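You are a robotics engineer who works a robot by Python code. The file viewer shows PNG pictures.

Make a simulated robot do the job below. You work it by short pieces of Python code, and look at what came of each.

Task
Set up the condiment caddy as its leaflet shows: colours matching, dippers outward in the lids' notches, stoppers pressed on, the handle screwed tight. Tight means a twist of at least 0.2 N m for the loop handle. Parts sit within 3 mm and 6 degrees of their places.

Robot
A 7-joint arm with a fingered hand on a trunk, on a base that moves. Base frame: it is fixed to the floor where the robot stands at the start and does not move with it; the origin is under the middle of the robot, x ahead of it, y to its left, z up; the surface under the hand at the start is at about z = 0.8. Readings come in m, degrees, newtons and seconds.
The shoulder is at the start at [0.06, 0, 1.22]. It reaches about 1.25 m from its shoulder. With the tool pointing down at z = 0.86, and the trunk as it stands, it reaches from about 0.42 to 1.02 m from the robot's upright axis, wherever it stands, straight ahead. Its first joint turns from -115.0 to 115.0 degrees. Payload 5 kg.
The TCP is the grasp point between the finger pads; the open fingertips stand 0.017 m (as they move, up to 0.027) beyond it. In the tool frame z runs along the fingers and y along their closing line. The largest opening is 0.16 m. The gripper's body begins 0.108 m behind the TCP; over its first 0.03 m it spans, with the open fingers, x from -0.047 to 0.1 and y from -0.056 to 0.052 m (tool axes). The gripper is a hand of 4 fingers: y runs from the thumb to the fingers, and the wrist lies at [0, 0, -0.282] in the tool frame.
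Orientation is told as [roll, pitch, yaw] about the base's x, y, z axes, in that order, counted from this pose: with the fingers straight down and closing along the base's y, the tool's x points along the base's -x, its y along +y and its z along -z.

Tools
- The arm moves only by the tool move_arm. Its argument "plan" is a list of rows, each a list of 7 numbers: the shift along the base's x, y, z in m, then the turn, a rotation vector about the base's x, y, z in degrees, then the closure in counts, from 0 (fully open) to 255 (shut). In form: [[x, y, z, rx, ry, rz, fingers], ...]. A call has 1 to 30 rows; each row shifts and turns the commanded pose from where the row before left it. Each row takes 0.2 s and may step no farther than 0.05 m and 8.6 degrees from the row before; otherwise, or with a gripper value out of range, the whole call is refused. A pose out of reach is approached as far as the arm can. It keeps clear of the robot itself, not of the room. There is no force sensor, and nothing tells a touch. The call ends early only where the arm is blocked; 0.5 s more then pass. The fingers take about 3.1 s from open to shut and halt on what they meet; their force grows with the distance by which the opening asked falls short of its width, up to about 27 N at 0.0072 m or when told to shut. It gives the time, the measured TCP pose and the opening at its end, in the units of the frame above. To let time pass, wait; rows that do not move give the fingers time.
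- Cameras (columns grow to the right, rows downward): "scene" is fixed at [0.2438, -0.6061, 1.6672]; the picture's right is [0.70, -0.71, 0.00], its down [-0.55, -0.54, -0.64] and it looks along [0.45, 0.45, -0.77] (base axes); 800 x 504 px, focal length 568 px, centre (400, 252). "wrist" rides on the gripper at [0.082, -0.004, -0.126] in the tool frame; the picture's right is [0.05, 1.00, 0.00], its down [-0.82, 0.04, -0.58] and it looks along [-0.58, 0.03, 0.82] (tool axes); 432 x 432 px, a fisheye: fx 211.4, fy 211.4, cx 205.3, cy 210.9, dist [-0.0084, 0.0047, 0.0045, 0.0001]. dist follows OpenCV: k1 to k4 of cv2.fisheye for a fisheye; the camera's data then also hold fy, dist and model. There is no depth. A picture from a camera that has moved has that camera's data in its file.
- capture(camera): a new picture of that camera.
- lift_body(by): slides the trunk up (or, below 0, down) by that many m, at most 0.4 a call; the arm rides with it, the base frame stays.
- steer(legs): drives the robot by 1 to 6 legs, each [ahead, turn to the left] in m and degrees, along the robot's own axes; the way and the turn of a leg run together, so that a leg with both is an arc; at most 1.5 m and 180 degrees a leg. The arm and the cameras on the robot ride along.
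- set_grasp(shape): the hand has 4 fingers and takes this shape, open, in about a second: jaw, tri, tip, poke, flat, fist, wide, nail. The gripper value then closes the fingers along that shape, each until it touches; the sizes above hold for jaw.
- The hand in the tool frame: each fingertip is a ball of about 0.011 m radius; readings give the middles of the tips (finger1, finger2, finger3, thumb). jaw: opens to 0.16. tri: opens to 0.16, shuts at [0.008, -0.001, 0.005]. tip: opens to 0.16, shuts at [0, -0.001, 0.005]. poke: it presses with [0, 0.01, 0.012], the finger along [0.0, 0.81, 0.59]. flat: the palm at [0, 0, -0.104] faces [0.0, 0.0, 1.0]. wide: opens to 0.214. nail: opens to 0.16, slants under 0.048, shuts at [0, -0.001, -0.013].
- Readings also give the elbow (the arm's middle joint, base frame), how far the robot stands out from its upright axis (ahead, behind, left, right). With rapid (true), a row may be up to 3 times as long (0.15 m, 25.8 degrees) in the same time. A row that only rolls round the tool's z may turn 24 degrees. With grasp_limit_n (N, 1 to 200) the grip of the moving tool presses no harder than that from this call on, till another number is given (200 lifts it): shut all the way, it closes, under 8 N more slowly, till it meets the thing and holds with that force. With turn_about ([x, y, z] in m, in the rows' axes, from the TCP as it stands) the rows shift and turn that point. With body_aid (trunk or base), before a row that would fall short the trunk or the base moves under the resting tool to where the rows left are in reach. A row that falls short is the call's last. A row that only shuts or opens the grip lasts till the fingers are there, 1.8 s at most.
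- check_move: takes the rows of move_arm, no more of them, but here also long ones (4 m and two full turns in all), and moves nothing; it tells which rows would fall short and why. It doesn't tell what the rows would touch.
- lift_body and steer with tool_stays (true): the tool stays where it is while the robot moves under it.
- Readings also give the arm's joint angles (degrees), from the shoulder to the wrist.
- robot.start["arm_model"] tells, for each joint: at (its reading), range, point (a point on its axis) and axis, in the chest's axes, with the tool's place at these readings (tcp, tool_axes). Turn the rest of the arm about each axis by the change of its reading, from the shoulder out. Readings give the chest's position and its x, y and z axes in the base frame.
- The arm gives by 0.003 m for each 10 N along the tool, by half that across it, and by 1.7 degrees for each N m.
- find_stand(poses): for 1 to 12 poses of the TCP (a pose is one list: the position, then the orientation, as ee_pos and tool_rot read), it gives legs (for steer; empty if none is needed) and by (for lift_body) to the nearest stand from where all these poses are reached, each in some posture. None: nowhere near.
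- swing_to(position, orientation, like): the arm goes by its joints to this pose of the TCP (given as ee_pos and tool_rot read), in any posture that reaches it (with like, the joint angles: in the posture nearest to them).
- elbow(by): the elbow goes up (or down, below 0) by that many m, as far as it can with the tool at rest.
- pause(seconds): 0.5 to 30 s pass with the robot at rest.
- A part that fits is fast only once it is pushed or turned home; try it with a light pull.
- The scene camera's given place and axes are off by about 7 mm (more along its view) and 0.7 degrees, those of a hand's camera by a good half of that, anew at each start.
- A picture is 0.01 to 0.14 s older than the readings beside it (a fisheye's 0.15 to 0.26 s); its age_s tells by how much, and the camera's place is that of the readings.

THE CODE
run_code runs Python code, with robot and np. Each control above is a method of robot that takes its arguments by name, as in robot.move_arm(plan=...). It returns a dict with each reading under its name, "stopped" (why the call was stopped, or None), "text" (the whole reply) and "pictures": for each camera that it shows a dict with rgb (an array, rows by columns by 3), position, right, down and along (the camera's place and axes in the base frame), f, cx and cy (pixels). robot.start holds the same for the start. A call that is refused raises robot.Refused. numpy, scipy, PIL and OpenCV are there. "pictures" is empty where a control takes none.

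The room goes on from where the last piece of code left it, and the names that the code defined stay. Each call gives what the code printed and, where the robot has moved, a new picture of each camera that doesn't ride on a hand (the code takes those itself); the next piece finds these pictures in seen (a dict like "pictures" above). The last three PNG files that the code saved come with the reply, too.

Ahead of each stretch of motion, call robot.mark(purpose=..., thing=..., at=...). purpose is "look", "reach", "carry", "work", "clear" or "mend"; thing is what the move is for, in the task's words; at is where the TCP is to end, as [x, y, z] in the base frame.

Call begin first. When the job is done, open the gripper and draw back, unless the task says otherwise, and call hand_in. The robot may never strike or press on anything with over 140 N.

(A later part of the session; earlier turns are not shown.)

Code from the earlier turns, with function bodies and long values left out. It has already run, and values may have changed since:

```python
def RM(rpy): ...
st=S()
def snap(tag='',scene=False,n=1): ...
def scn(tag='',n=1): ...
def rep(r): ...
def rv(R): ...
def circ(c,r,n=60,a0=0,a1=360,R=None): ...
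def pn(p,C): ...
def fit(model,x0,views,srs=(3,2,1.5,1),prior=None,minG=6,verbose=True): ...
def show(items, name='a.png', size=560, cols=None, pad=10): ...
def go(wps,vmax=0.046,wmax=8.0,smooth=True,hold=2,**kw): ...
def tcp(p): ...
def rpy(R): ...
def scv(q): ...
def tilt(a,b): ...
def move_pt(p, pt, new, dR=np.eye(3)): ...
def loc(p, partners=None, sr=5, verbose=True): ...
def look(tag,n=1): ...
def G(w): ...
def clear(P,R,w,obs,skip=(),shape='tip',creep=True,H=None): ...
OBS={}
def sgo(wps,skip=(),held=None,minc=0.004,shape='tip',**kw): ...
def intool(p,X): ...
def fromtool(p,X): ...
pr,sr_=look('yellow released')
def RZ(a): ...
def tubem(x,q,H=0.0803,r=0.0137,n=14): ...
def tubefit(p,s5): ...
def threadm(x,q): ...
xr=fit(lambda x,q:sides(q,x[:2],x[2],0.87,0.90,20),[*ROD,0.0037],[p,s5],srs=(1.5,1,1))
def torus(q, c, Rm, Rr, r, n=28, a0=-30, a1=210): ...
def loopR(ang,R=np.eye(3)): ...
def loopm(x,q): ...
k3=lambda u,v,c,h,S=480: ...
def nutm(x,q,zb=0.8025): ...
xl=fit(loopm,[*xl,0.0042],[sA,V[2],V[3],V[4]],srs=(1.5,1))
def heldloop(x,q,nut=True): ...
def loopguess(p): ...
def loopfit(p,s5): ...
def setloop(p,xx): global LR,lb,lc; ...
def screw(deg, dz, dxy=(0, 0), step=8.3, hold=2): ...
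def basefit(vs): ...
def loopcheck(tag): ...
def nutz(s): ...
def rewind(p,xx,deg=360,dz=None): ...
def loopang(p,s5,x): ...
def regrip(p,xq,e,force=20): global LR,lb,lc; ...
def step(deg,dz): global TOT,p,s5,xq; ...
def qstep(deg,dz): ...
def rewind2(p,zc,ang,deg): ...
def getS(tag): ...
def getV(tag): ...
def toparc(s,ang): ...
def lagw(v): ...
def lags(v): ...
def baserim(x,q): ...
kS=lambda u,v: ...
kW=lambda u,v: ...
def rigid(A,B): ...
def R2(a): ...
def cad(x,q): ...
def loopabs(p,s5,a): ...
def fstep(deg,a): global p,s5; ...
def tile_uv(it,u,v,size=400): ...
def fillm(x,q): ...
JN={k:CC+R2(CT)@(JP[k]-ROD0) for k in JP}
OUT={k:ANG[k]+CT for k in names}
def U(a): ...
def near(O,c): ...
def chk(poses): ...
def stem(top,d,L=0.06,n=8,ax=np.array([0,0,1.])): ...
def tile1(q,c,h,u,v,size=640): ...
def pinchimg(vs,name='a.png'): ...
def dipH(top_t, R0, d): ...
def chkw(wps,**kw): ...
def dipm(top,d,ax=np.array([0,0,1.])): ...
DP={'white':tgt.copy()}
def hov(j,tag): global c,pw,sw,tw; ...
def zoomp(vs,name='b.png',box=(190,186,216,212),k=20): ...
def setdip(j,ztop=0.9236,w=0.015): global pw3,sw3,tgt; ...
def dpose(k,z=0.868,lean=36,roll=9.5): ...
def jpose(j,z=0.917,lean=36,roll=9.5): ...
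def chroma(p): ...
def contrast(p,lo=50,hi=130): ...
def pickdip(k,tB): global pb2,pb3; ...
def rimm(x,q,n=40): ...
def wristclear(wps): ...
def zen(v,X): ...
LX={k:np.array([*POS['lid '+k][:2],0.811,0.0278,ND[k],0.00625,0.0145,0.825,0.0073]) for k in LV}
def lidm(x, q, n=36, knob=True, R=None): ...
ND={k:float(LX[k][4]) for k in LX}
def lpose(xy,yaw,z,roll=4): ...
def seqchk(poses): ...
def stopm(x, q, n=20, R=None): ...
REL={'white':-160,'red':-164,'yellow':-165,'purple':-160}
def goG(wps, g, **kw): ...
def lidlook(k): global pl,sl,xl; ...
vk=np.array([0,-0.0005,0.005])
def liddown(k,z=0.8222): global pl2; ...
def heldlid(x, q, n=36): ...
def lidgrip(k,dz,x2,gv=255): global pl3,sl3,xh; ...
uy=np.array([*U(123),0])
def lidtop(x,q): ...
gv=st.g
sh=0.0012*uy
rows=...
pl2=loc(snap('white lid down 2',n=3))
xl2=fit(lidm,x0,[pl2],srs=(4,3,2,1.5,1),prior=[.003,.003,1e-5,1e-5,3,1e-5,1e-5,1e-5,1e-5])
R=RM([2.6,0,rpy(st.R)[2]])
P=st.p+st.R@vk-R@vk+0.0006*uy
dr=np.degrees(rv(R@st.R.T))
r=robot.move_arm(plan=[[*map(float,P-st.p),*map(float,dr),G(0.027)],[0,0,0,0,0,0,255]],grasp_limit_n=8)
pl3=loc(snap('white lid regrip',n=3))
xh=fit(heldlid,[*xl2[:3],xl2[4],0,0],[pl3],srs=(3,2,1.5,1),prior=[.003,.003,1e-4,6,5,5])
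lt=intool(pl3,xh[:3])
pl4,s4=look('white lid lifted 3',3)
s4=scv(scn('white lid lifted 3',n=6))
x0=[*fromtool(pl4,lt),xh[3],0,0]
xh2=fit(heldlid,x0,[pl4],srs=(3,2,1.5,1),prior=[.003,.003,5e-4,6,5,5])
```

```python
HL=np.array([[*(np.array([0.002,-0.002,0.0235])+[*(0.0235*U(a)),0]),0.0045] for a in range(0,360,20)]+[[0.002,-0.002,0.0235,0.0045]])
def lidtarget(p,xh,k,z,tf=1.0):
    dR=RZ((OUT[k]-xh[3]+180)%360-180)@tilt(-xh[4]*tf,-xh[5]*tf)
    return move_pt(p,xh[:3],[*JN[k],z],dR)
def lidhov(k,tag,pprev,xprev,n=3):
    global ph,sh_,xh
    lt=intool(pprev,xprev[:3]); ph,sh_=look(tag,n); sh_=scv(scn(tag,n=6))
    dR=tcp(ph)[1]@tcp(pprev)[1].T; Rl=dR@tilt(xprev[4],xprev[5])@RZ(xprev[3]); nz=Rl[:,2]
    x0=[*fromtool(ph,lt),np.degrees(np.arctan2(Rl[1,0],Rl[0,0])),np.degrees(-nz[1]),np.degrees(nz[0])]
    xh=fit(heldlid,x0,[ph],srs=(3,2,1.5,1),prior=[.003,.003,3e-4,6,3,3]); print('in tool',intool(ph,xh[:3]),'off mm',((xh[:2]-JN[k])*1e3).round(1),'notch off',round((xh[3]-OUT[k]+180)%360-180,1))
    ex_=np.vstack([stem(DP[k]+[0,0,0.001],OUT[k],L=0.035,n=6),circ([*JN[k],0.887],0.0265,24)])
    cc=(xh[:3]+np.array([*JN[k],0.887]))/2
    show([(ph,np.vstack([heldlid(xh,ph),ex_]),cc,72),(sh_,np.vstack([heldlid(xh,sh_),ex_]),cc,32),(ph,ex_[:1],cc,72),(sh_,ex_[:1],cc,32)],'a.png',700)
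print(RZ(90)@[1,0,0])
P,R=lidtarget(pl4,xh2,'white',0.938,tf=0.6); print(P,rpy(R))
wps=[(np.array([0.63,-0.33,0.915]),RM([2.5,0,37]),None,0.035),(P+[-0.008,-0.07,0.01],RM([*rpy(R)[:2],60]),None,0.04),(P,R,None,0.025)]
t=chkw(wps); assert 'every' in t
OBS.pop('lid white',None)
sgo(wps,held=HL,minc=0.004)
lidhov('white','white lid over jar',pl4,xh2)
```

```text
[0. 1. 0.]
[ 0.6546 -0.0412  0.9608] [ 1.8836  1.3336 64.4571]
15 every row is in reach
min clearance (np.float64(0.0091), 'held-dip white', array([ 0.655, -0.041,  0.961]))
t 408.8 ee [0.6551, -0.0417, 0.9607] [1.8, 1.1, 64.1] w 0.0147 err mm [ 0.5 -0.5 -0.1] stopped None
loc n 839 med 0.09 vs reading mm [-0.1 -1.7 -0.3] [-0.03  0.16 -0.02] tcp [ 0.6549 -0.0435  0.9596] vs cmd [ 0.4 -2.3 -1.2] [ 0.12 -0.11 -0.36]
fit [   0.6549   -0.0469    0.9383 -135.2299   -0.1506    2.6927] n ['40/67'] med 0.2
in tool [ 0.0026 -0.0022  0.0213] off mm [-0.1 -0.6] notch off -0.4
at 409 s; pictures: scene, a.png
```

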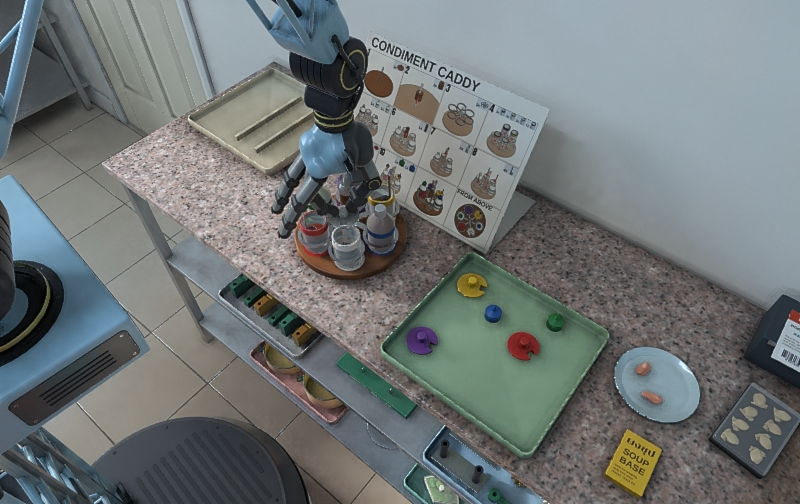

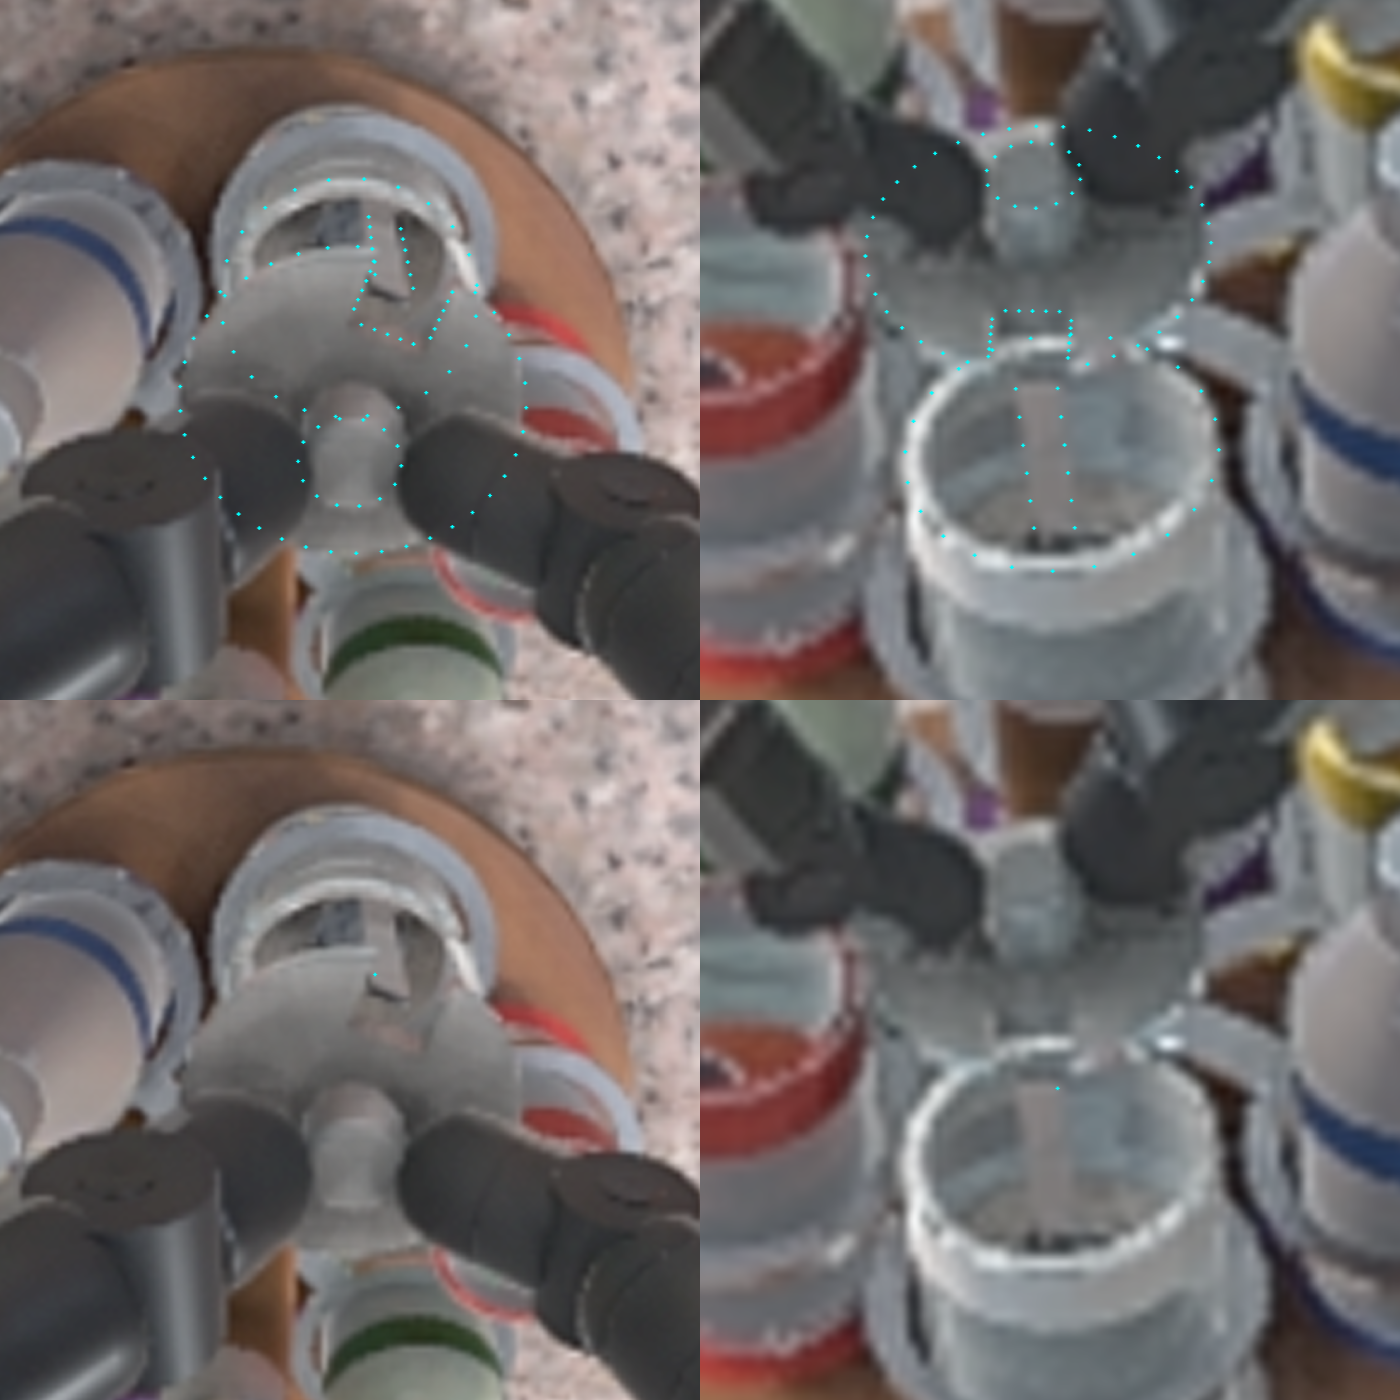

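```python
JN['white']=JN['white']+0.0004*U(-26)
P,R=lidtarget(ph,xh,'white',0.8965,tf=0.0); print(P-st.p,rpy(R))
wps=[(P+[0,0,0.033],R,None,0.006),(P+[0,0,0.02],R,None,0.008),(P,R,None,0.01)]
off=tcp(ph)[0]-st.p
for dz in (0.02,0,-0.008): print(clear(P+off+[0,0,dz],R,0.014,near(OBS,P),skip=('white',)),clear(P+off+[0,0,dz],R,0.026,near(OBS,P),skip=('white',)))
sgo(wps,skip=('white',),minc=0.004)
lidhov('white','white lid low',ph,xh); print(st.last['fingertips'])
```

```text
[ 0.0005  0.0005 -0.0418] [ 1.8836  1.3336 64.8371]
(np.float64(0.011823183432061386), 'finger-dip white') (np.float64(0.015195898569367755), 'finger-dip white')
(np.float64(0.01054656970600209), 'finger-dip white') (np.float64(0.014048705780519104), 'finger-dip white')
(np.float64(0.01054656970600209), 'finger-dip white') (np.float64(0.01176505359429752), 'spare-dip red')
min clearance (np.float64(0.0131), 'finger-dip white', array([ 0.655, -0.041,  0.919]))
t 410.9 ee [0.6542, -0.0414, 0.9184] [1.7, 1.0, 64.4] w 0.0147 err mm [-0.8 -0.7 -0.6] stopped None
loc n 710 med 0.08 vs reading mm [ 0.3 -0.3 -0.5] [0.06 0.24 0.04] tcp [ 0.6548 -0.0418  0.9176] vs cmd [-0.3 -1.1 -1.4] [ 0.23 -0.08 -0.3 ]
fit [   0.6552   -0.0451    0.8962 -135.3925    0.3028    1.3501] n ['37/67'] med 0.14
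in tool [ 0.0023 -0.0025  0.0214] off mm [-0.2  1.3] notch off -0.5
[[0.0301, 0.108, -0.0013], [0.0004, 0.0155, 0.0056], [-0.0298, 0.1064, -0.0007], [0.0004, -0.0189, 0.0035]]
at 411 s; pictures: scene, a.png
```

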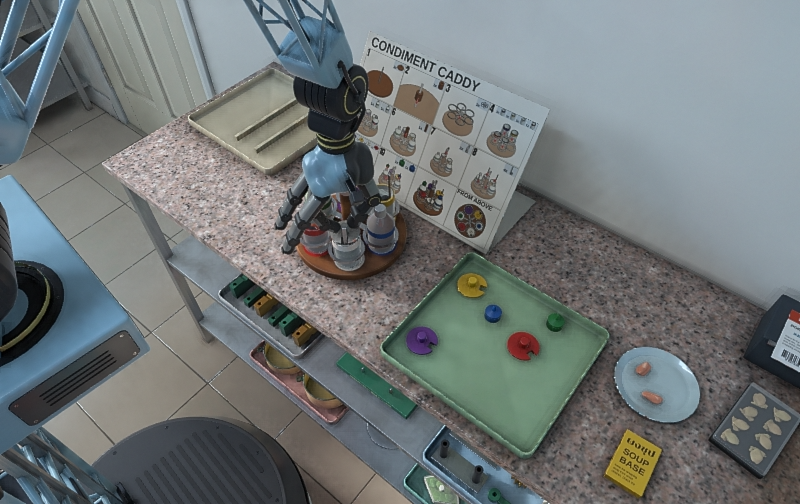

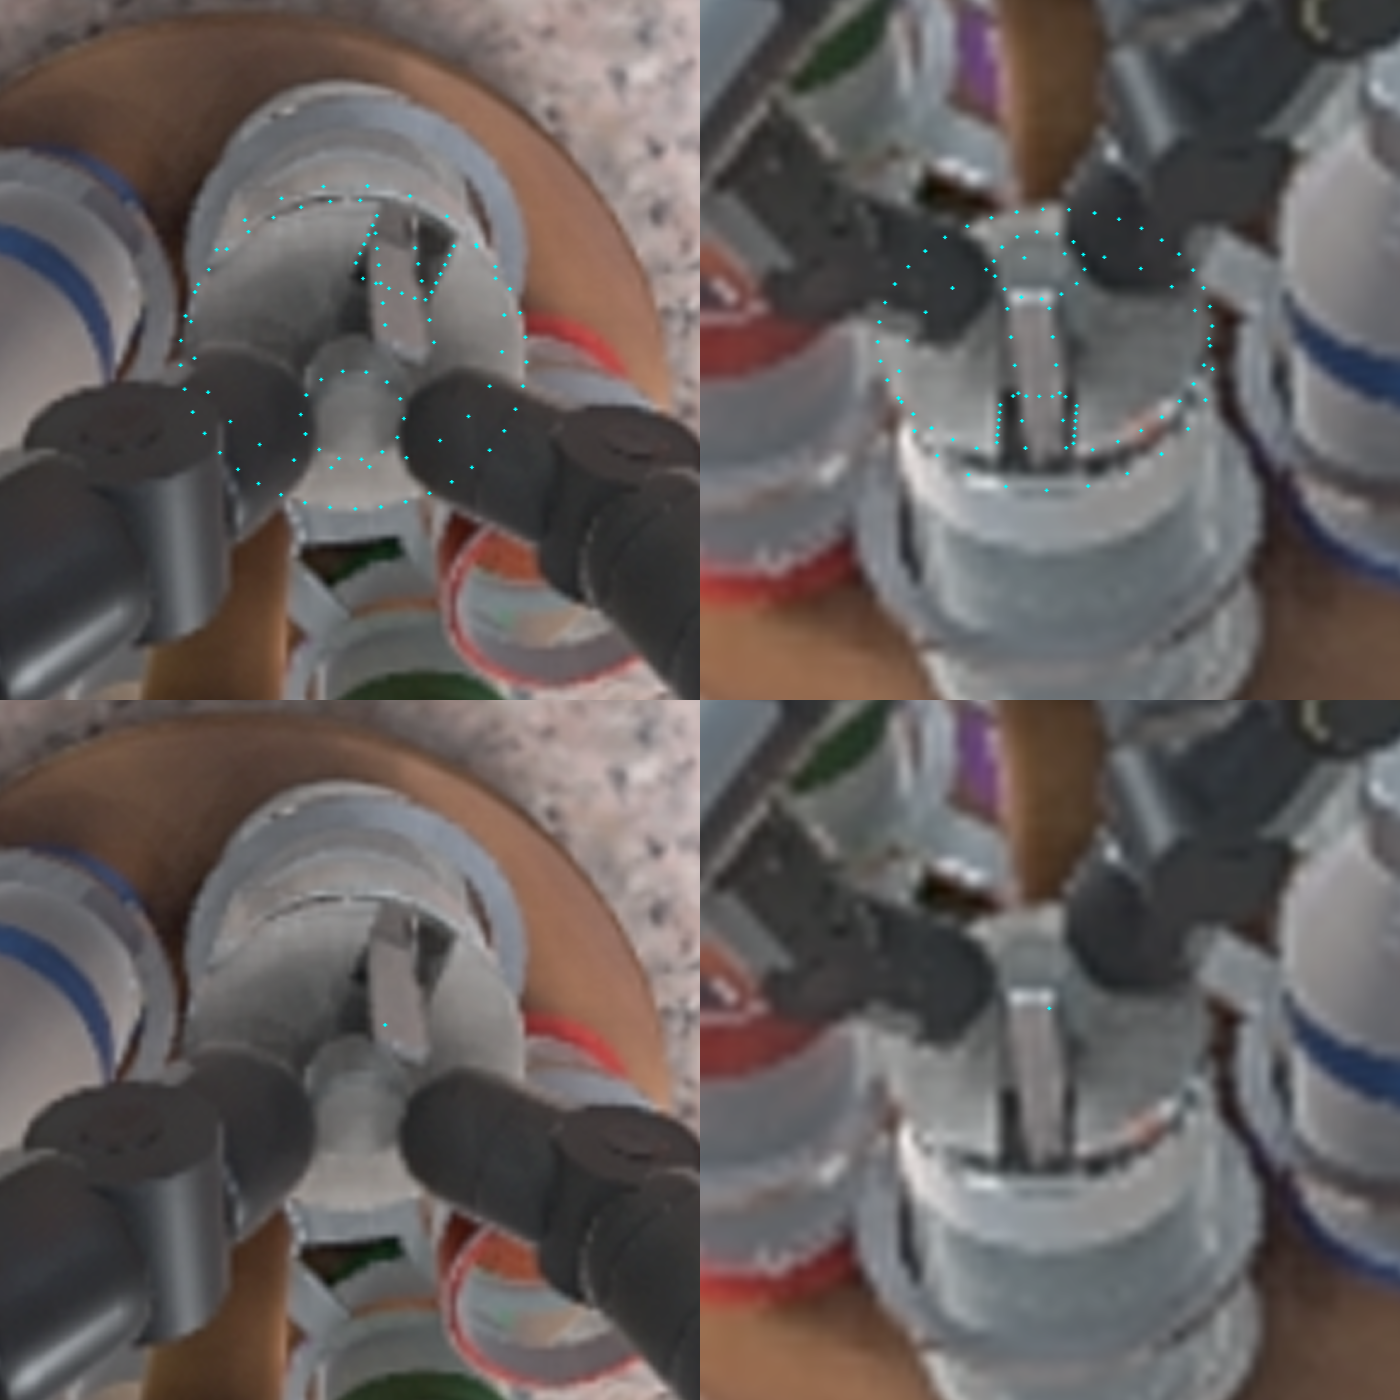

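```python
def lidseat(k,z=0.8885):
    P,R=lidtarget(ph,xh,k,z,tf=0.0); d=P-st.p; dr=np.degrees(rv(R@st.R.T)); print(d,dr)
    rows=[[d[0],d[1],d[2]*0.1,*dr,255],[0,0,d[2]*0.3,0,0,0,255],[0,0,d[2]*0.3,0,0,0,255],[0,0,d[2]*0.3,0,0,0,255],[0,0,0,0,0,0,255],[0,0,0,0,0,0,255]]
    r=robot.move_arm(plan=[[float(x) for x in q] for q in rows]); st.p,st.R=P,R; rep(r); print(r['fingertips'])
    lidhov(k,k+' lid seated',ph,xh)
lidseat('white')
```

```text
[ 0.0002 -0.0013 -0.0077] [-0.      0.      0.5425]
t 412.2 ee [0.6554, -0.0418, 0.9119] [1.7, 1.1, 65.0] w 0.015 err mm [0.2 0.3 0.6] stopped None
[[0.0301, 0.108, -0.0013], [0.0004, 0.0155, 0.0056], [-0.0298, 0.1064, -0.0007], [0.0004, -0.0189, 0.0035]]
loc n 666 med 0.08 vs reading mm [ 0.  -1.  -0.4] [0.11 0.16 0.02] tcp [ 0.6555 -0.0431  0.9104] vs cmd [ 0.3 -1.  -0.9] [ 0.23 -0.1  -0.37]
fit [   0.6554   -0.045     0.889  -133.2402   -0.5683   -1.1686] n ['42/67'] med 0.19
in tool [ 0.0014 -0.0015  0.0214] off mm [0.  1.4] notch off 1.6
at 412 s; pictures: scene, a.png
```

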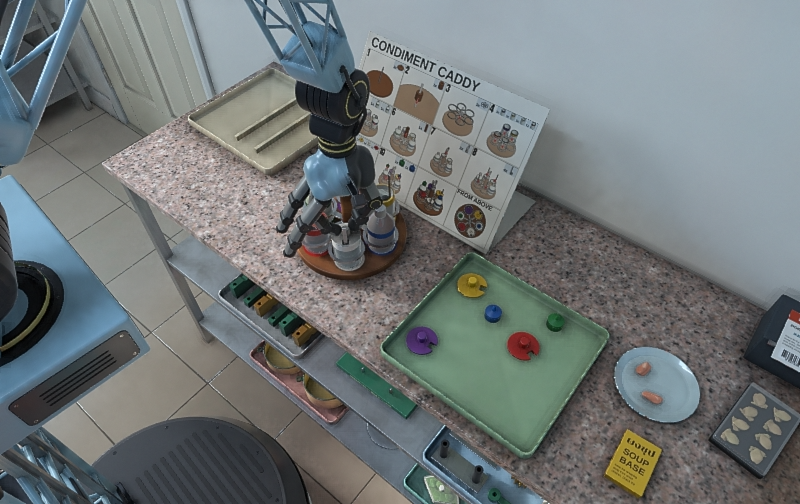

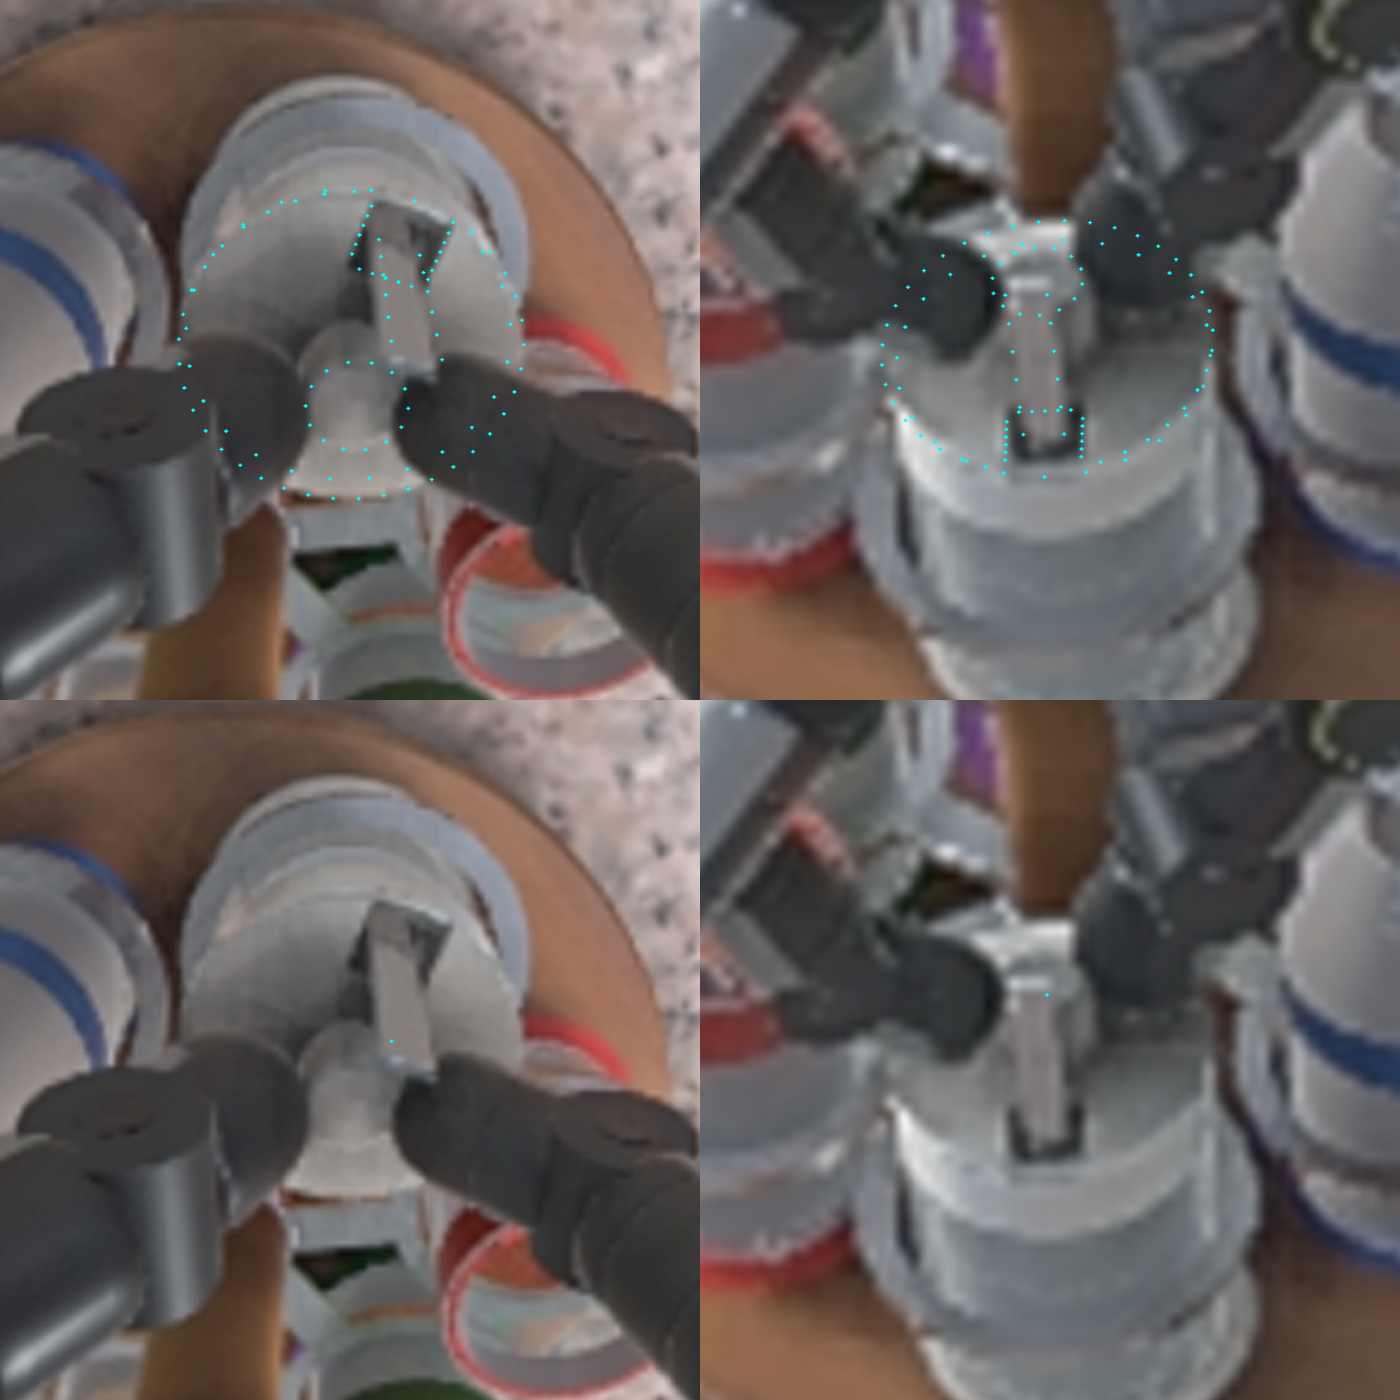

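```python
def lidrel(k):
    global pr,sr_,xr
    robot.mark(purpose='clear',thing=k+' lid',at=[float(x) for x in st.p+[0,0,0.045]])
    r=robot.move_arm(plan=[[0,0,0,0,0,0,G(0.018)],[0,0,0,0,0,0,G(0.026)],[0,0,0,0,0,0,G(0.026)]]); st.g=G(0.026); rep(r); print(r['fingertips'])
    pr,sr_=look(k+' lid released',3); sr_=scv(scn(k+' lid released',n=8))
    xr=fit(heldlid,[*JN[k],0.8885,OUT[k],0,0],[pr],srs=(3,2,1.5,1),prior=[.003,.003,.001,6,3,3]); print('off mm',((xr[:2]-JN[k])*1e3).round(1),'notch off',round((xr[3]-OUT[k]+180)%360-180,1))
    cc=np.array([*JN[k],0.888])
    show([(ph,heldlid(xr,ph)[:1],cc,55),(pr,heldlid(xr,pr),cc,55),(sh_,heldlid(xr,sh_)[:1],cc,26),(sr_,heldlid(xr,sr_),cc,26)],'a.png',700)
    OBS['on '+k]=[(JN[k][0],JN[k][1],0.028,0.892),(JN[k][0],JN[k][1],0.008,0.9055)]
lidrel('white')
```

```text
t 413.8 ee [0.6555, -0.0417, 0.9119] [1.7, 1.0, 65.0] w 0.0252 err mm [0.3 0.4 0.6] stopped None
[[0.0301, 0.1256, -0.0147], [0.0002, 0.0226, 0.0063], [-0.03, 0.1239, -0.0134], [-0.0001, -0.0248, 0.0036]]
loc n 672 med 0.08 vs reading mm [-0.  -1.1 -0.4] [0.06 0.18 0.04] tcp [ 0.6555 -0.0431  0.9104] vs cmd [ 0.3 -1.  -0.9] [ 0.23 -0.11 -0.34]
fit [  0.655   -0.0463   0.8903 226.0414  -0.0036  -1.4149] n ['44/67'] med 0.15
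off mm [-0.4  0.1] notch off 0.9
at 414 s; pictures: scene, a.png
```

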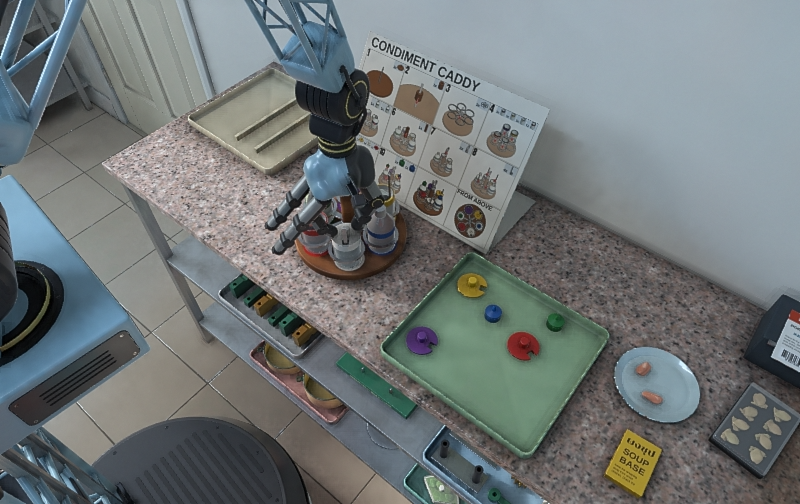

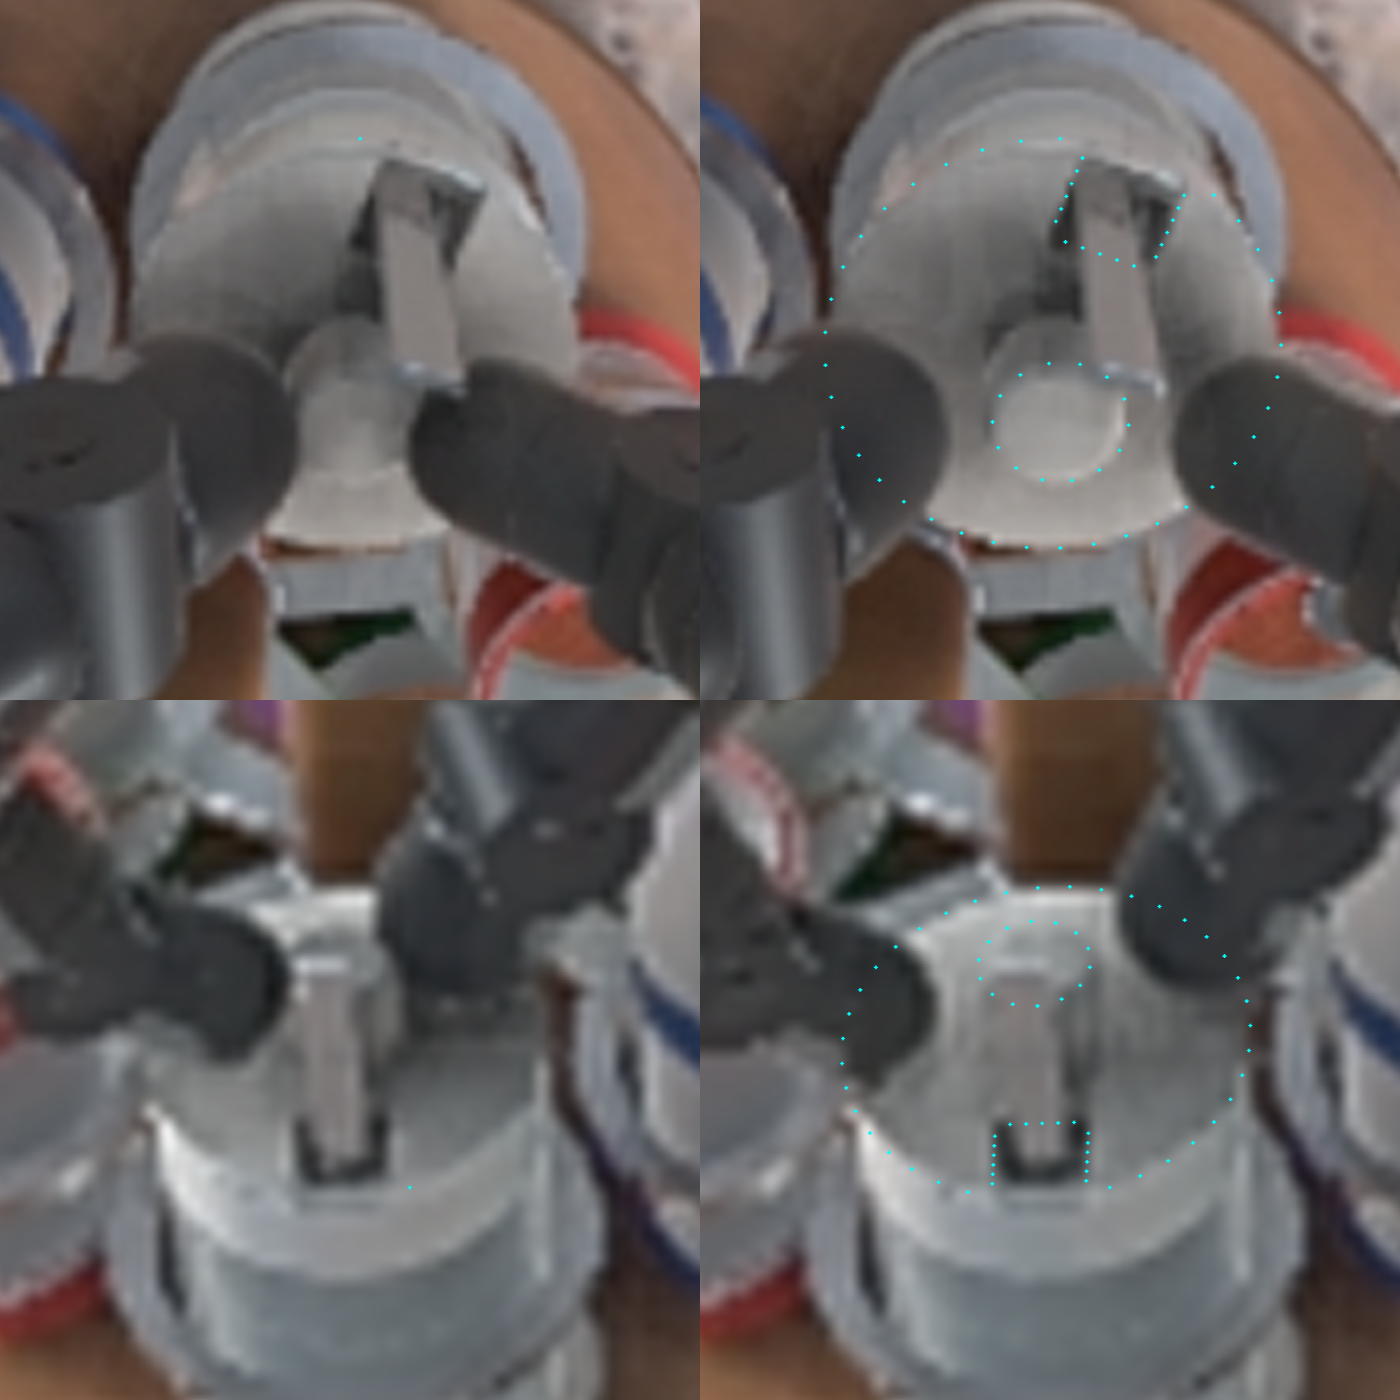

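```python
def lpose(xy,yaw,z,roll=2.6): R=RM([roll,0,yaw]); return np.array([xy[0],xy[1],z])-R@vk,R
k='red'; yp=ND[k]+REL[k]+360; PH,RH=lpose(LX[k],yp,0.847)
w1=[(st.p+[0,0,0.04],None,None,0.02),(st.p+[0,-0.04,0.06],RM([2.3,0.5,68]),G(0.028)),(PH+[-0.012,0.06,0.04],RM([2.6,0,yp-4]),None),(PH+[0,0.002,0.001],RH,None,0.025)]
t=chkw(w1+[(PH-[0,0,0.023],RH,None)]); assert 'every' in t
robot.mark(purpose='reach',thing='red lid',at=[float(x) for x in lpose(LX[k],yp,0.8243)[0]])
sgo(w1,skip=('on white','white'),minc=0.005)
print(st.last['fingertips'],st.last['joint angles'])
LX[k][2]=0.8088; LX[k][7]=0.8248; LX[k][5]=0.0065
lidlook(k)
cc=np.array([*JN['white'],0.888]); s=scv(scn('white lid on',n=10))
show([(s,heldlid(xr,s),cc,26),(s,heldlid(xr,s)[:1],cc,26)],'b.png',600)
```

```text
18 every row is in reach
min clearance (np.float64(0.0135), 'finger-dip white', array([ 0.655, -0.047,  0.941]))
t 417.3 ee [0.743, -0.4005, 0.8535] [2.4, 0.0, 96.3] w 0.0275 err mm [ 0.2 -0.8  0.5] stopped None
[[0.0302, 0.1243, -0.0148], [0.0004, 0.0241, 0.006], [-0.0305, 0.1231, -0.0129], [0.0006, -0.0273, 0.0044]] [73.4, 76.4, 65.1, 93.2, -76.1, 67.4, -172.7]
loc n 183 med 0.05 vs reading mm [-1.4 -2.1 -0.2] [0.1  0.09 0.04] tcp [ 0.7416 -0.4029  0.8523] vs cmd [-1.1 -3.2 -0.8] [ 0.15 -0.1  -0.04]
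fit [   0.7424   -0.4025    0.8088    0.0278 -103.2231    0.0063    0.0141    0.8248    0.0075] n ['56/67'] med 0.16
shift [-0.6 -0.9] -3.6
at 417 s; pictures: scene, a.png, b.png
```

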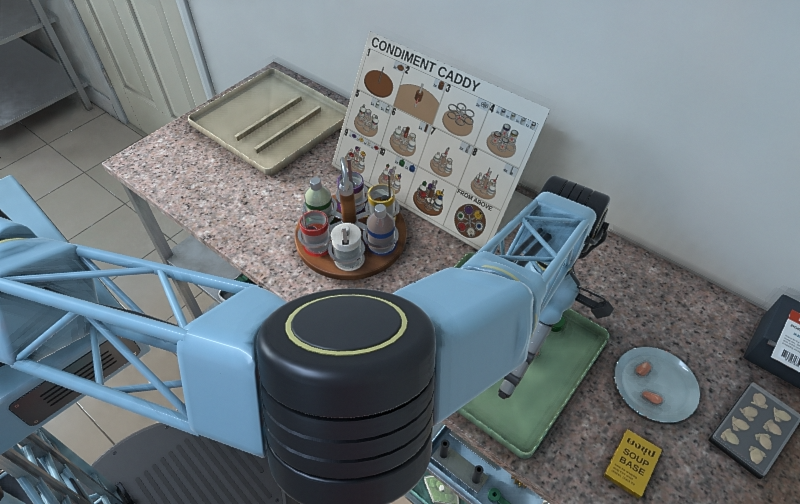

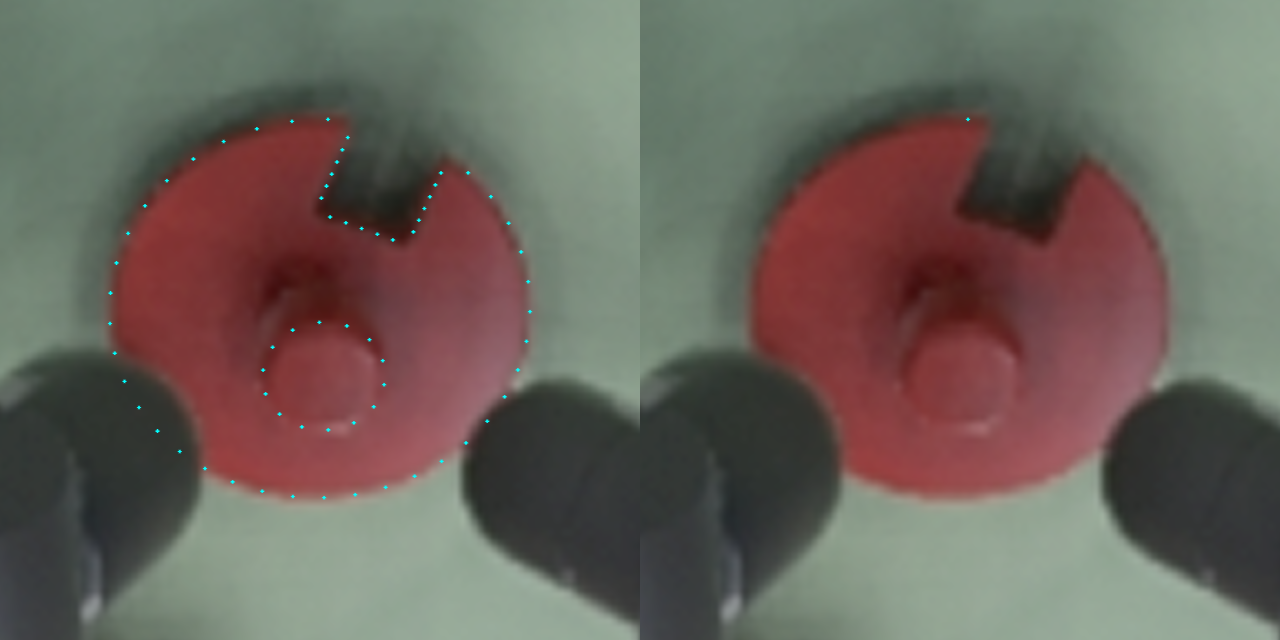

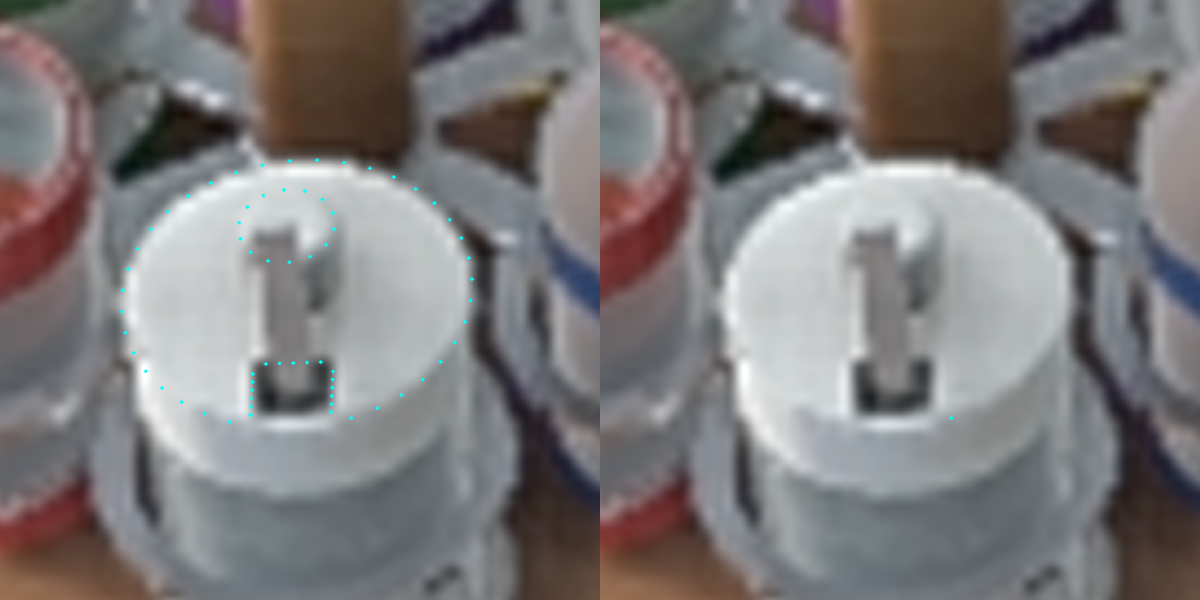

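```python
xl[:2]=(xl[:2]*2+LX['red'][:2])/3
xl2=liddown('red',0.8243); print(st.last['fingertips'])
```

```text
[ 0.0007  0.0006 -0.0229]
t 419.0 ee [0.7461, -0.3997, 0.8313] [2.4, 0.1, 96.3] w 0.0275 err mm [ 2.6 -0.6  1.2] stopped None
loc n 324 med 0.05 vs reading mm [-1.4 -2.2 -0.6] [-0.04  0.13  0.05] tcp [ 0.7446 -0.4028  0.8296] vs cmd [ 1.1 -3.6 -0.5] [-0.01 -0.13 -0.08]
fit [   0.7428   -0.4024    0.8088    0.0278 -104.0786    0.0063    0.0141    0.8248    0.0075] n ['54/67'] med 0.12
pinch-knob mm [ 2.1 -0.3] z 0.8245345921674597 [np.float64(0.8497), np.float64(0.8246), np.float64(0.8477), np.float64(0.824)]
[[0.0302, 0.1243, -0.0148], [0.0004, 0.0241, 0.006], [-0.0305, 0.1231, -0.0129], [0.0006, -0.0273, 0.0044]]
at 419 s; pictures: scene, a.png
```

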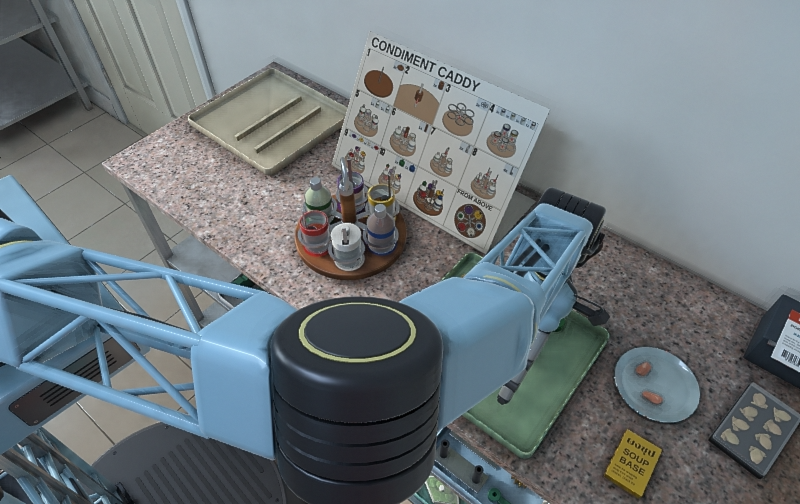

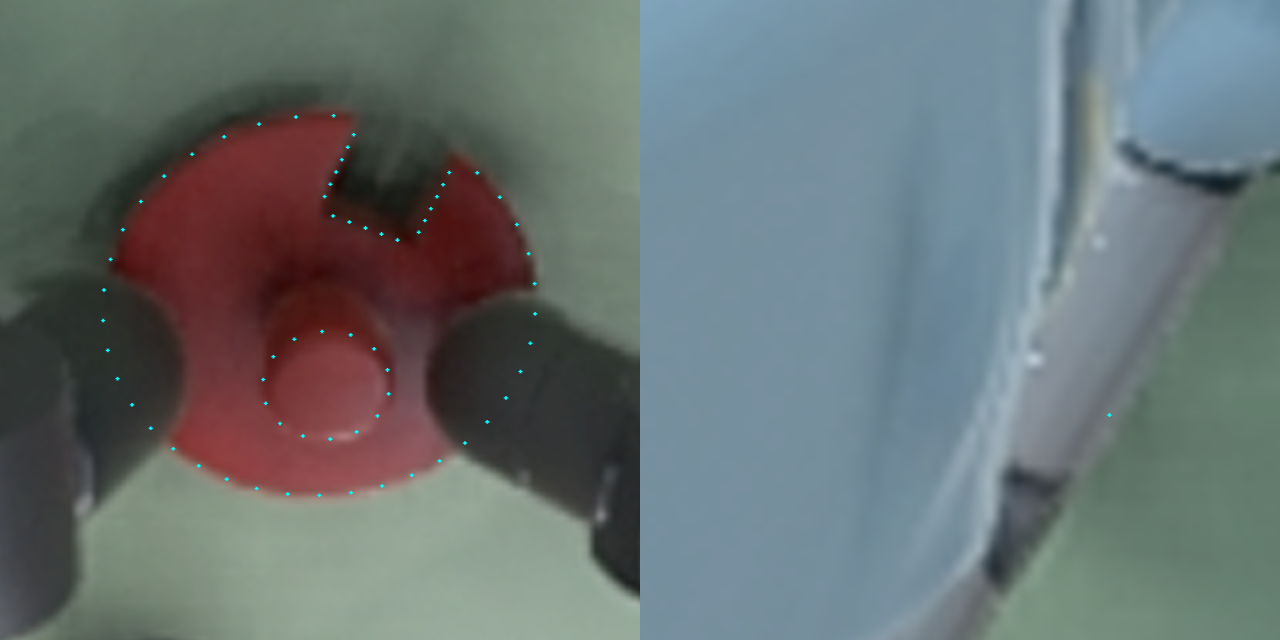

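```python
def lidpinch(k,dz=0):
    global pl3,xh
    e=xl2[:2]-fromtool(pl2,vk)[:2]; e=e*(np.linalg.norm(e)>0.0008)
    r=robot.move_arm(plan=[[float(e[0]),float(e[1]),dz,0,0,0,G(0.024)],[0,0,0,0,0,0,255]],grasp_limit_n=8); st.p=st.p+[*e,dz]; st.g=255; rep(r); print(r['fingertips'])
    pl3=loc(snap(k+' lid gripped',n=3))
    xh=fit(heldlid,[*xl2[:3],xl2[4],0,0],[pl3],srs=(3,2,1.5,1),prior=[.003,.003,1e-4,6,3,3]); print('in tool',intool(pl3,xh[:3]),[fromtool(pl3,t)[2].round(4) for t in st.last['fingertips']])
    show([(pl3,heldlid(xh,pl3),xh[:3],52),(contrast(pl3,10,150),heldlid(xh,pl3)[:1],xh[:3],52)],'a.png',640)
lidpinch('red')
```

```text
t 420.5 ee [0.7438, -0.4006, 0.8303] [2.2, -0.1, 96.2] w 0.0206 err mm [ 2.4 -1.8  0.2] stopped None
[[0.0298, 0.1113, -0.0043], [-0.0001, 0.0179, 0.0047], [-0.0301, 0.1125, -0.0041], [-0.0002, -0.0232, 0.0036]]
loc n 317 med 0.05 vs reading mm [-1.3 -1.8 -0.7] [-0.1   0.12  0.07] tcp [ 0.7417 -0.4028  0.829 ] vs cmd [ 0.4 -4.  -1. ] [ 0.02 -0.18 -0.06]
fit [   0.7427   -0.4022    0.8088 -100.9426   -0.1932   -7.7142] n ['30/67'] med 0.25
in tool [-0.0005 -0.0019  0.0202] [np.float64(0.838), np.float64(0.8251), np.float64(0.8379), np.float64(0.8245)]
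at 420 s; pictures: scene, a.png
```

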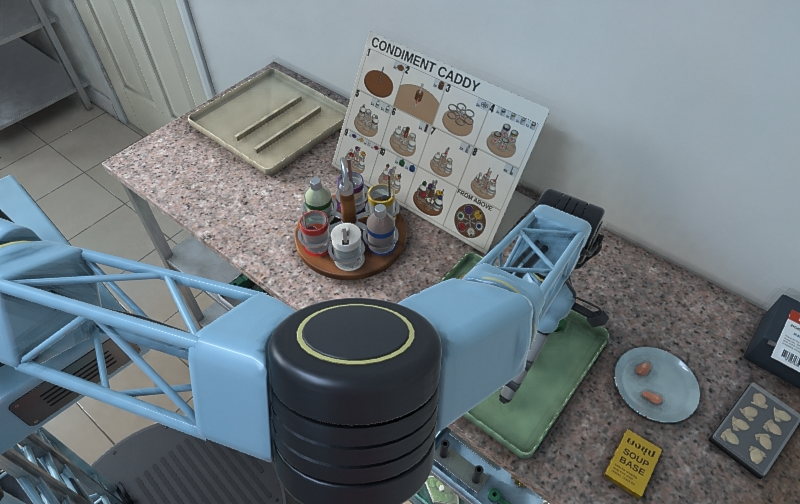

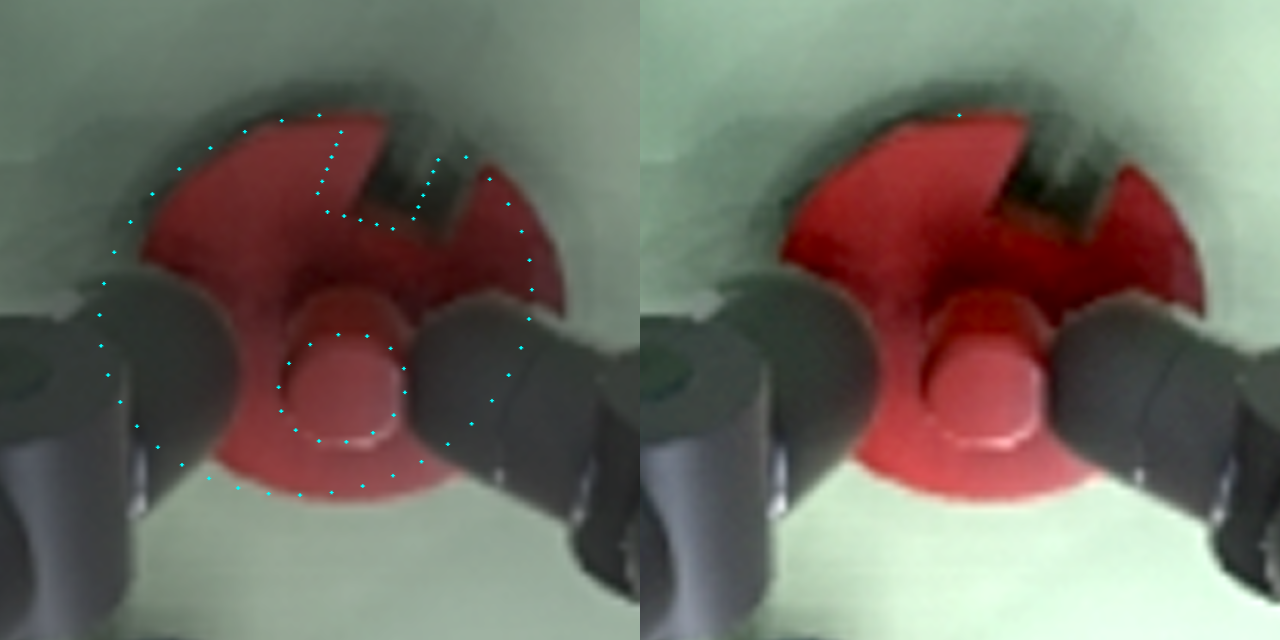

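```python
def redness(p,w=(1,-1,0),k=2.0,o=60):
    q=dict(p); a=p['rgb'].astype(float); g=(a@np.array(w,float))/(a.mean(2)+25)*100*k/2+o; q['rgb']=np.repeat(np.clip(g,0,255)[...,None],3,2).astype(np.uint8); return q
uy=np.array([*U(96.3+90),0])
x0=[xl2[0]+0.004*uy[0],xl2[1]+0.004*uy[1],0.8088,xl2[4]-2,0,0]
xh=fit(heldlid,x0,[redness(pl3)],srs=(4,3,2,1.5,1),prior=[.003,.003,1e-4,6,3,3]); print(intool(pl3,xh[:3]))
robot.mark(purpose='mend',thing='red lid',at=[float(xh[0]),float(xh[1]),0.83])
R=RM([1.0,0,rpy(st.R)[2]]); P,_=move_pt(pl3,fromtool(pl3,vk),[xh[0],xh[1],0.8252],R@st.R.T); d=P-st.p; dr=np.degrees(rv(R@st.R.T)); print(d,dr)
rows=[[0,0,0,0,0,0,G(0.028)],[0,0,d[2],*dr,G(0.028)],[d[0],d[1],0,0,0,0,G(0.028)],[0,0,0,0,0,0,G(0.028)],[0,0,0,0,0,0,G(0.028)]]
r=robot.move_arm(plan=[[float(a) for a in q] for q in rows]); st.p,st.R,st.g=P,R,G(0.028); rep(r); print(r['fingertips'])
pl2=loc(snap('red lid down 2',n=3))
xh=fit(heldlid,[*xh[:4],0,0],[redness(pl2)],srs=(4,3,2,1.5,1),prior=[.003,.003,1e-4,6,.01,.01]); print('knob in tool',intool(pl2,[*xh[:2],0.8245]),[fromtool(pl2,t)[2].round(4) for t in st.last['fingertips']])
xl2[:2]=xh[:2]; xl2[4]=xh[3]
show([(pl2,heldlid(xh,pl2),xh[:3],52),(redness(pl2),heldlid(xh,pl2),xh[:3],52)],'a.png',640)
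```

```text
fit [   0.7392   -0.4016    0.8088 -104.5227   -1.366     4.0646] n ['51/67'] med 0.19
[-0.0015  0.0015  0.0203]
[-0.003   0.0012  0.0012] [ 0.1791 -1.5899  0.    ]
t 422.6 ee [0.7385, -0.3974, 0.8312] [1.0, 0.1, 96.3] w 0.0272 err mm [ 0.1  0.2 -0.1] stopped None
[[0.0304, 0.1228, -0.0132], [0.0004, 0.0239, 0.0054], [-0.0302, 0.1221, -0.0131], [-0.0002, -0.026, 0.004]]
loc n 312 med 0.04 vs reading mm [-0.4 -2.9  0.2] [-0.12  0.06  0.03] tcp [ 0.7381 -0.4011  0.831 ] vs cmd [-0.3 -3.4 -0.2] [-0.22  0.06 -0.09]
fit [   0.7406   -0.4024    0.8088 -103.5144    0.0003    0.0002] n ['39/67'] med 0.14
knob in tool [ 0.0016 -0.0025  0.0065] [np.float64(0.8467), np.float64(0.8261), np.float64(0.8463), np.float64(0.8265)]
at 423 s; pictures: scene, a.png
```

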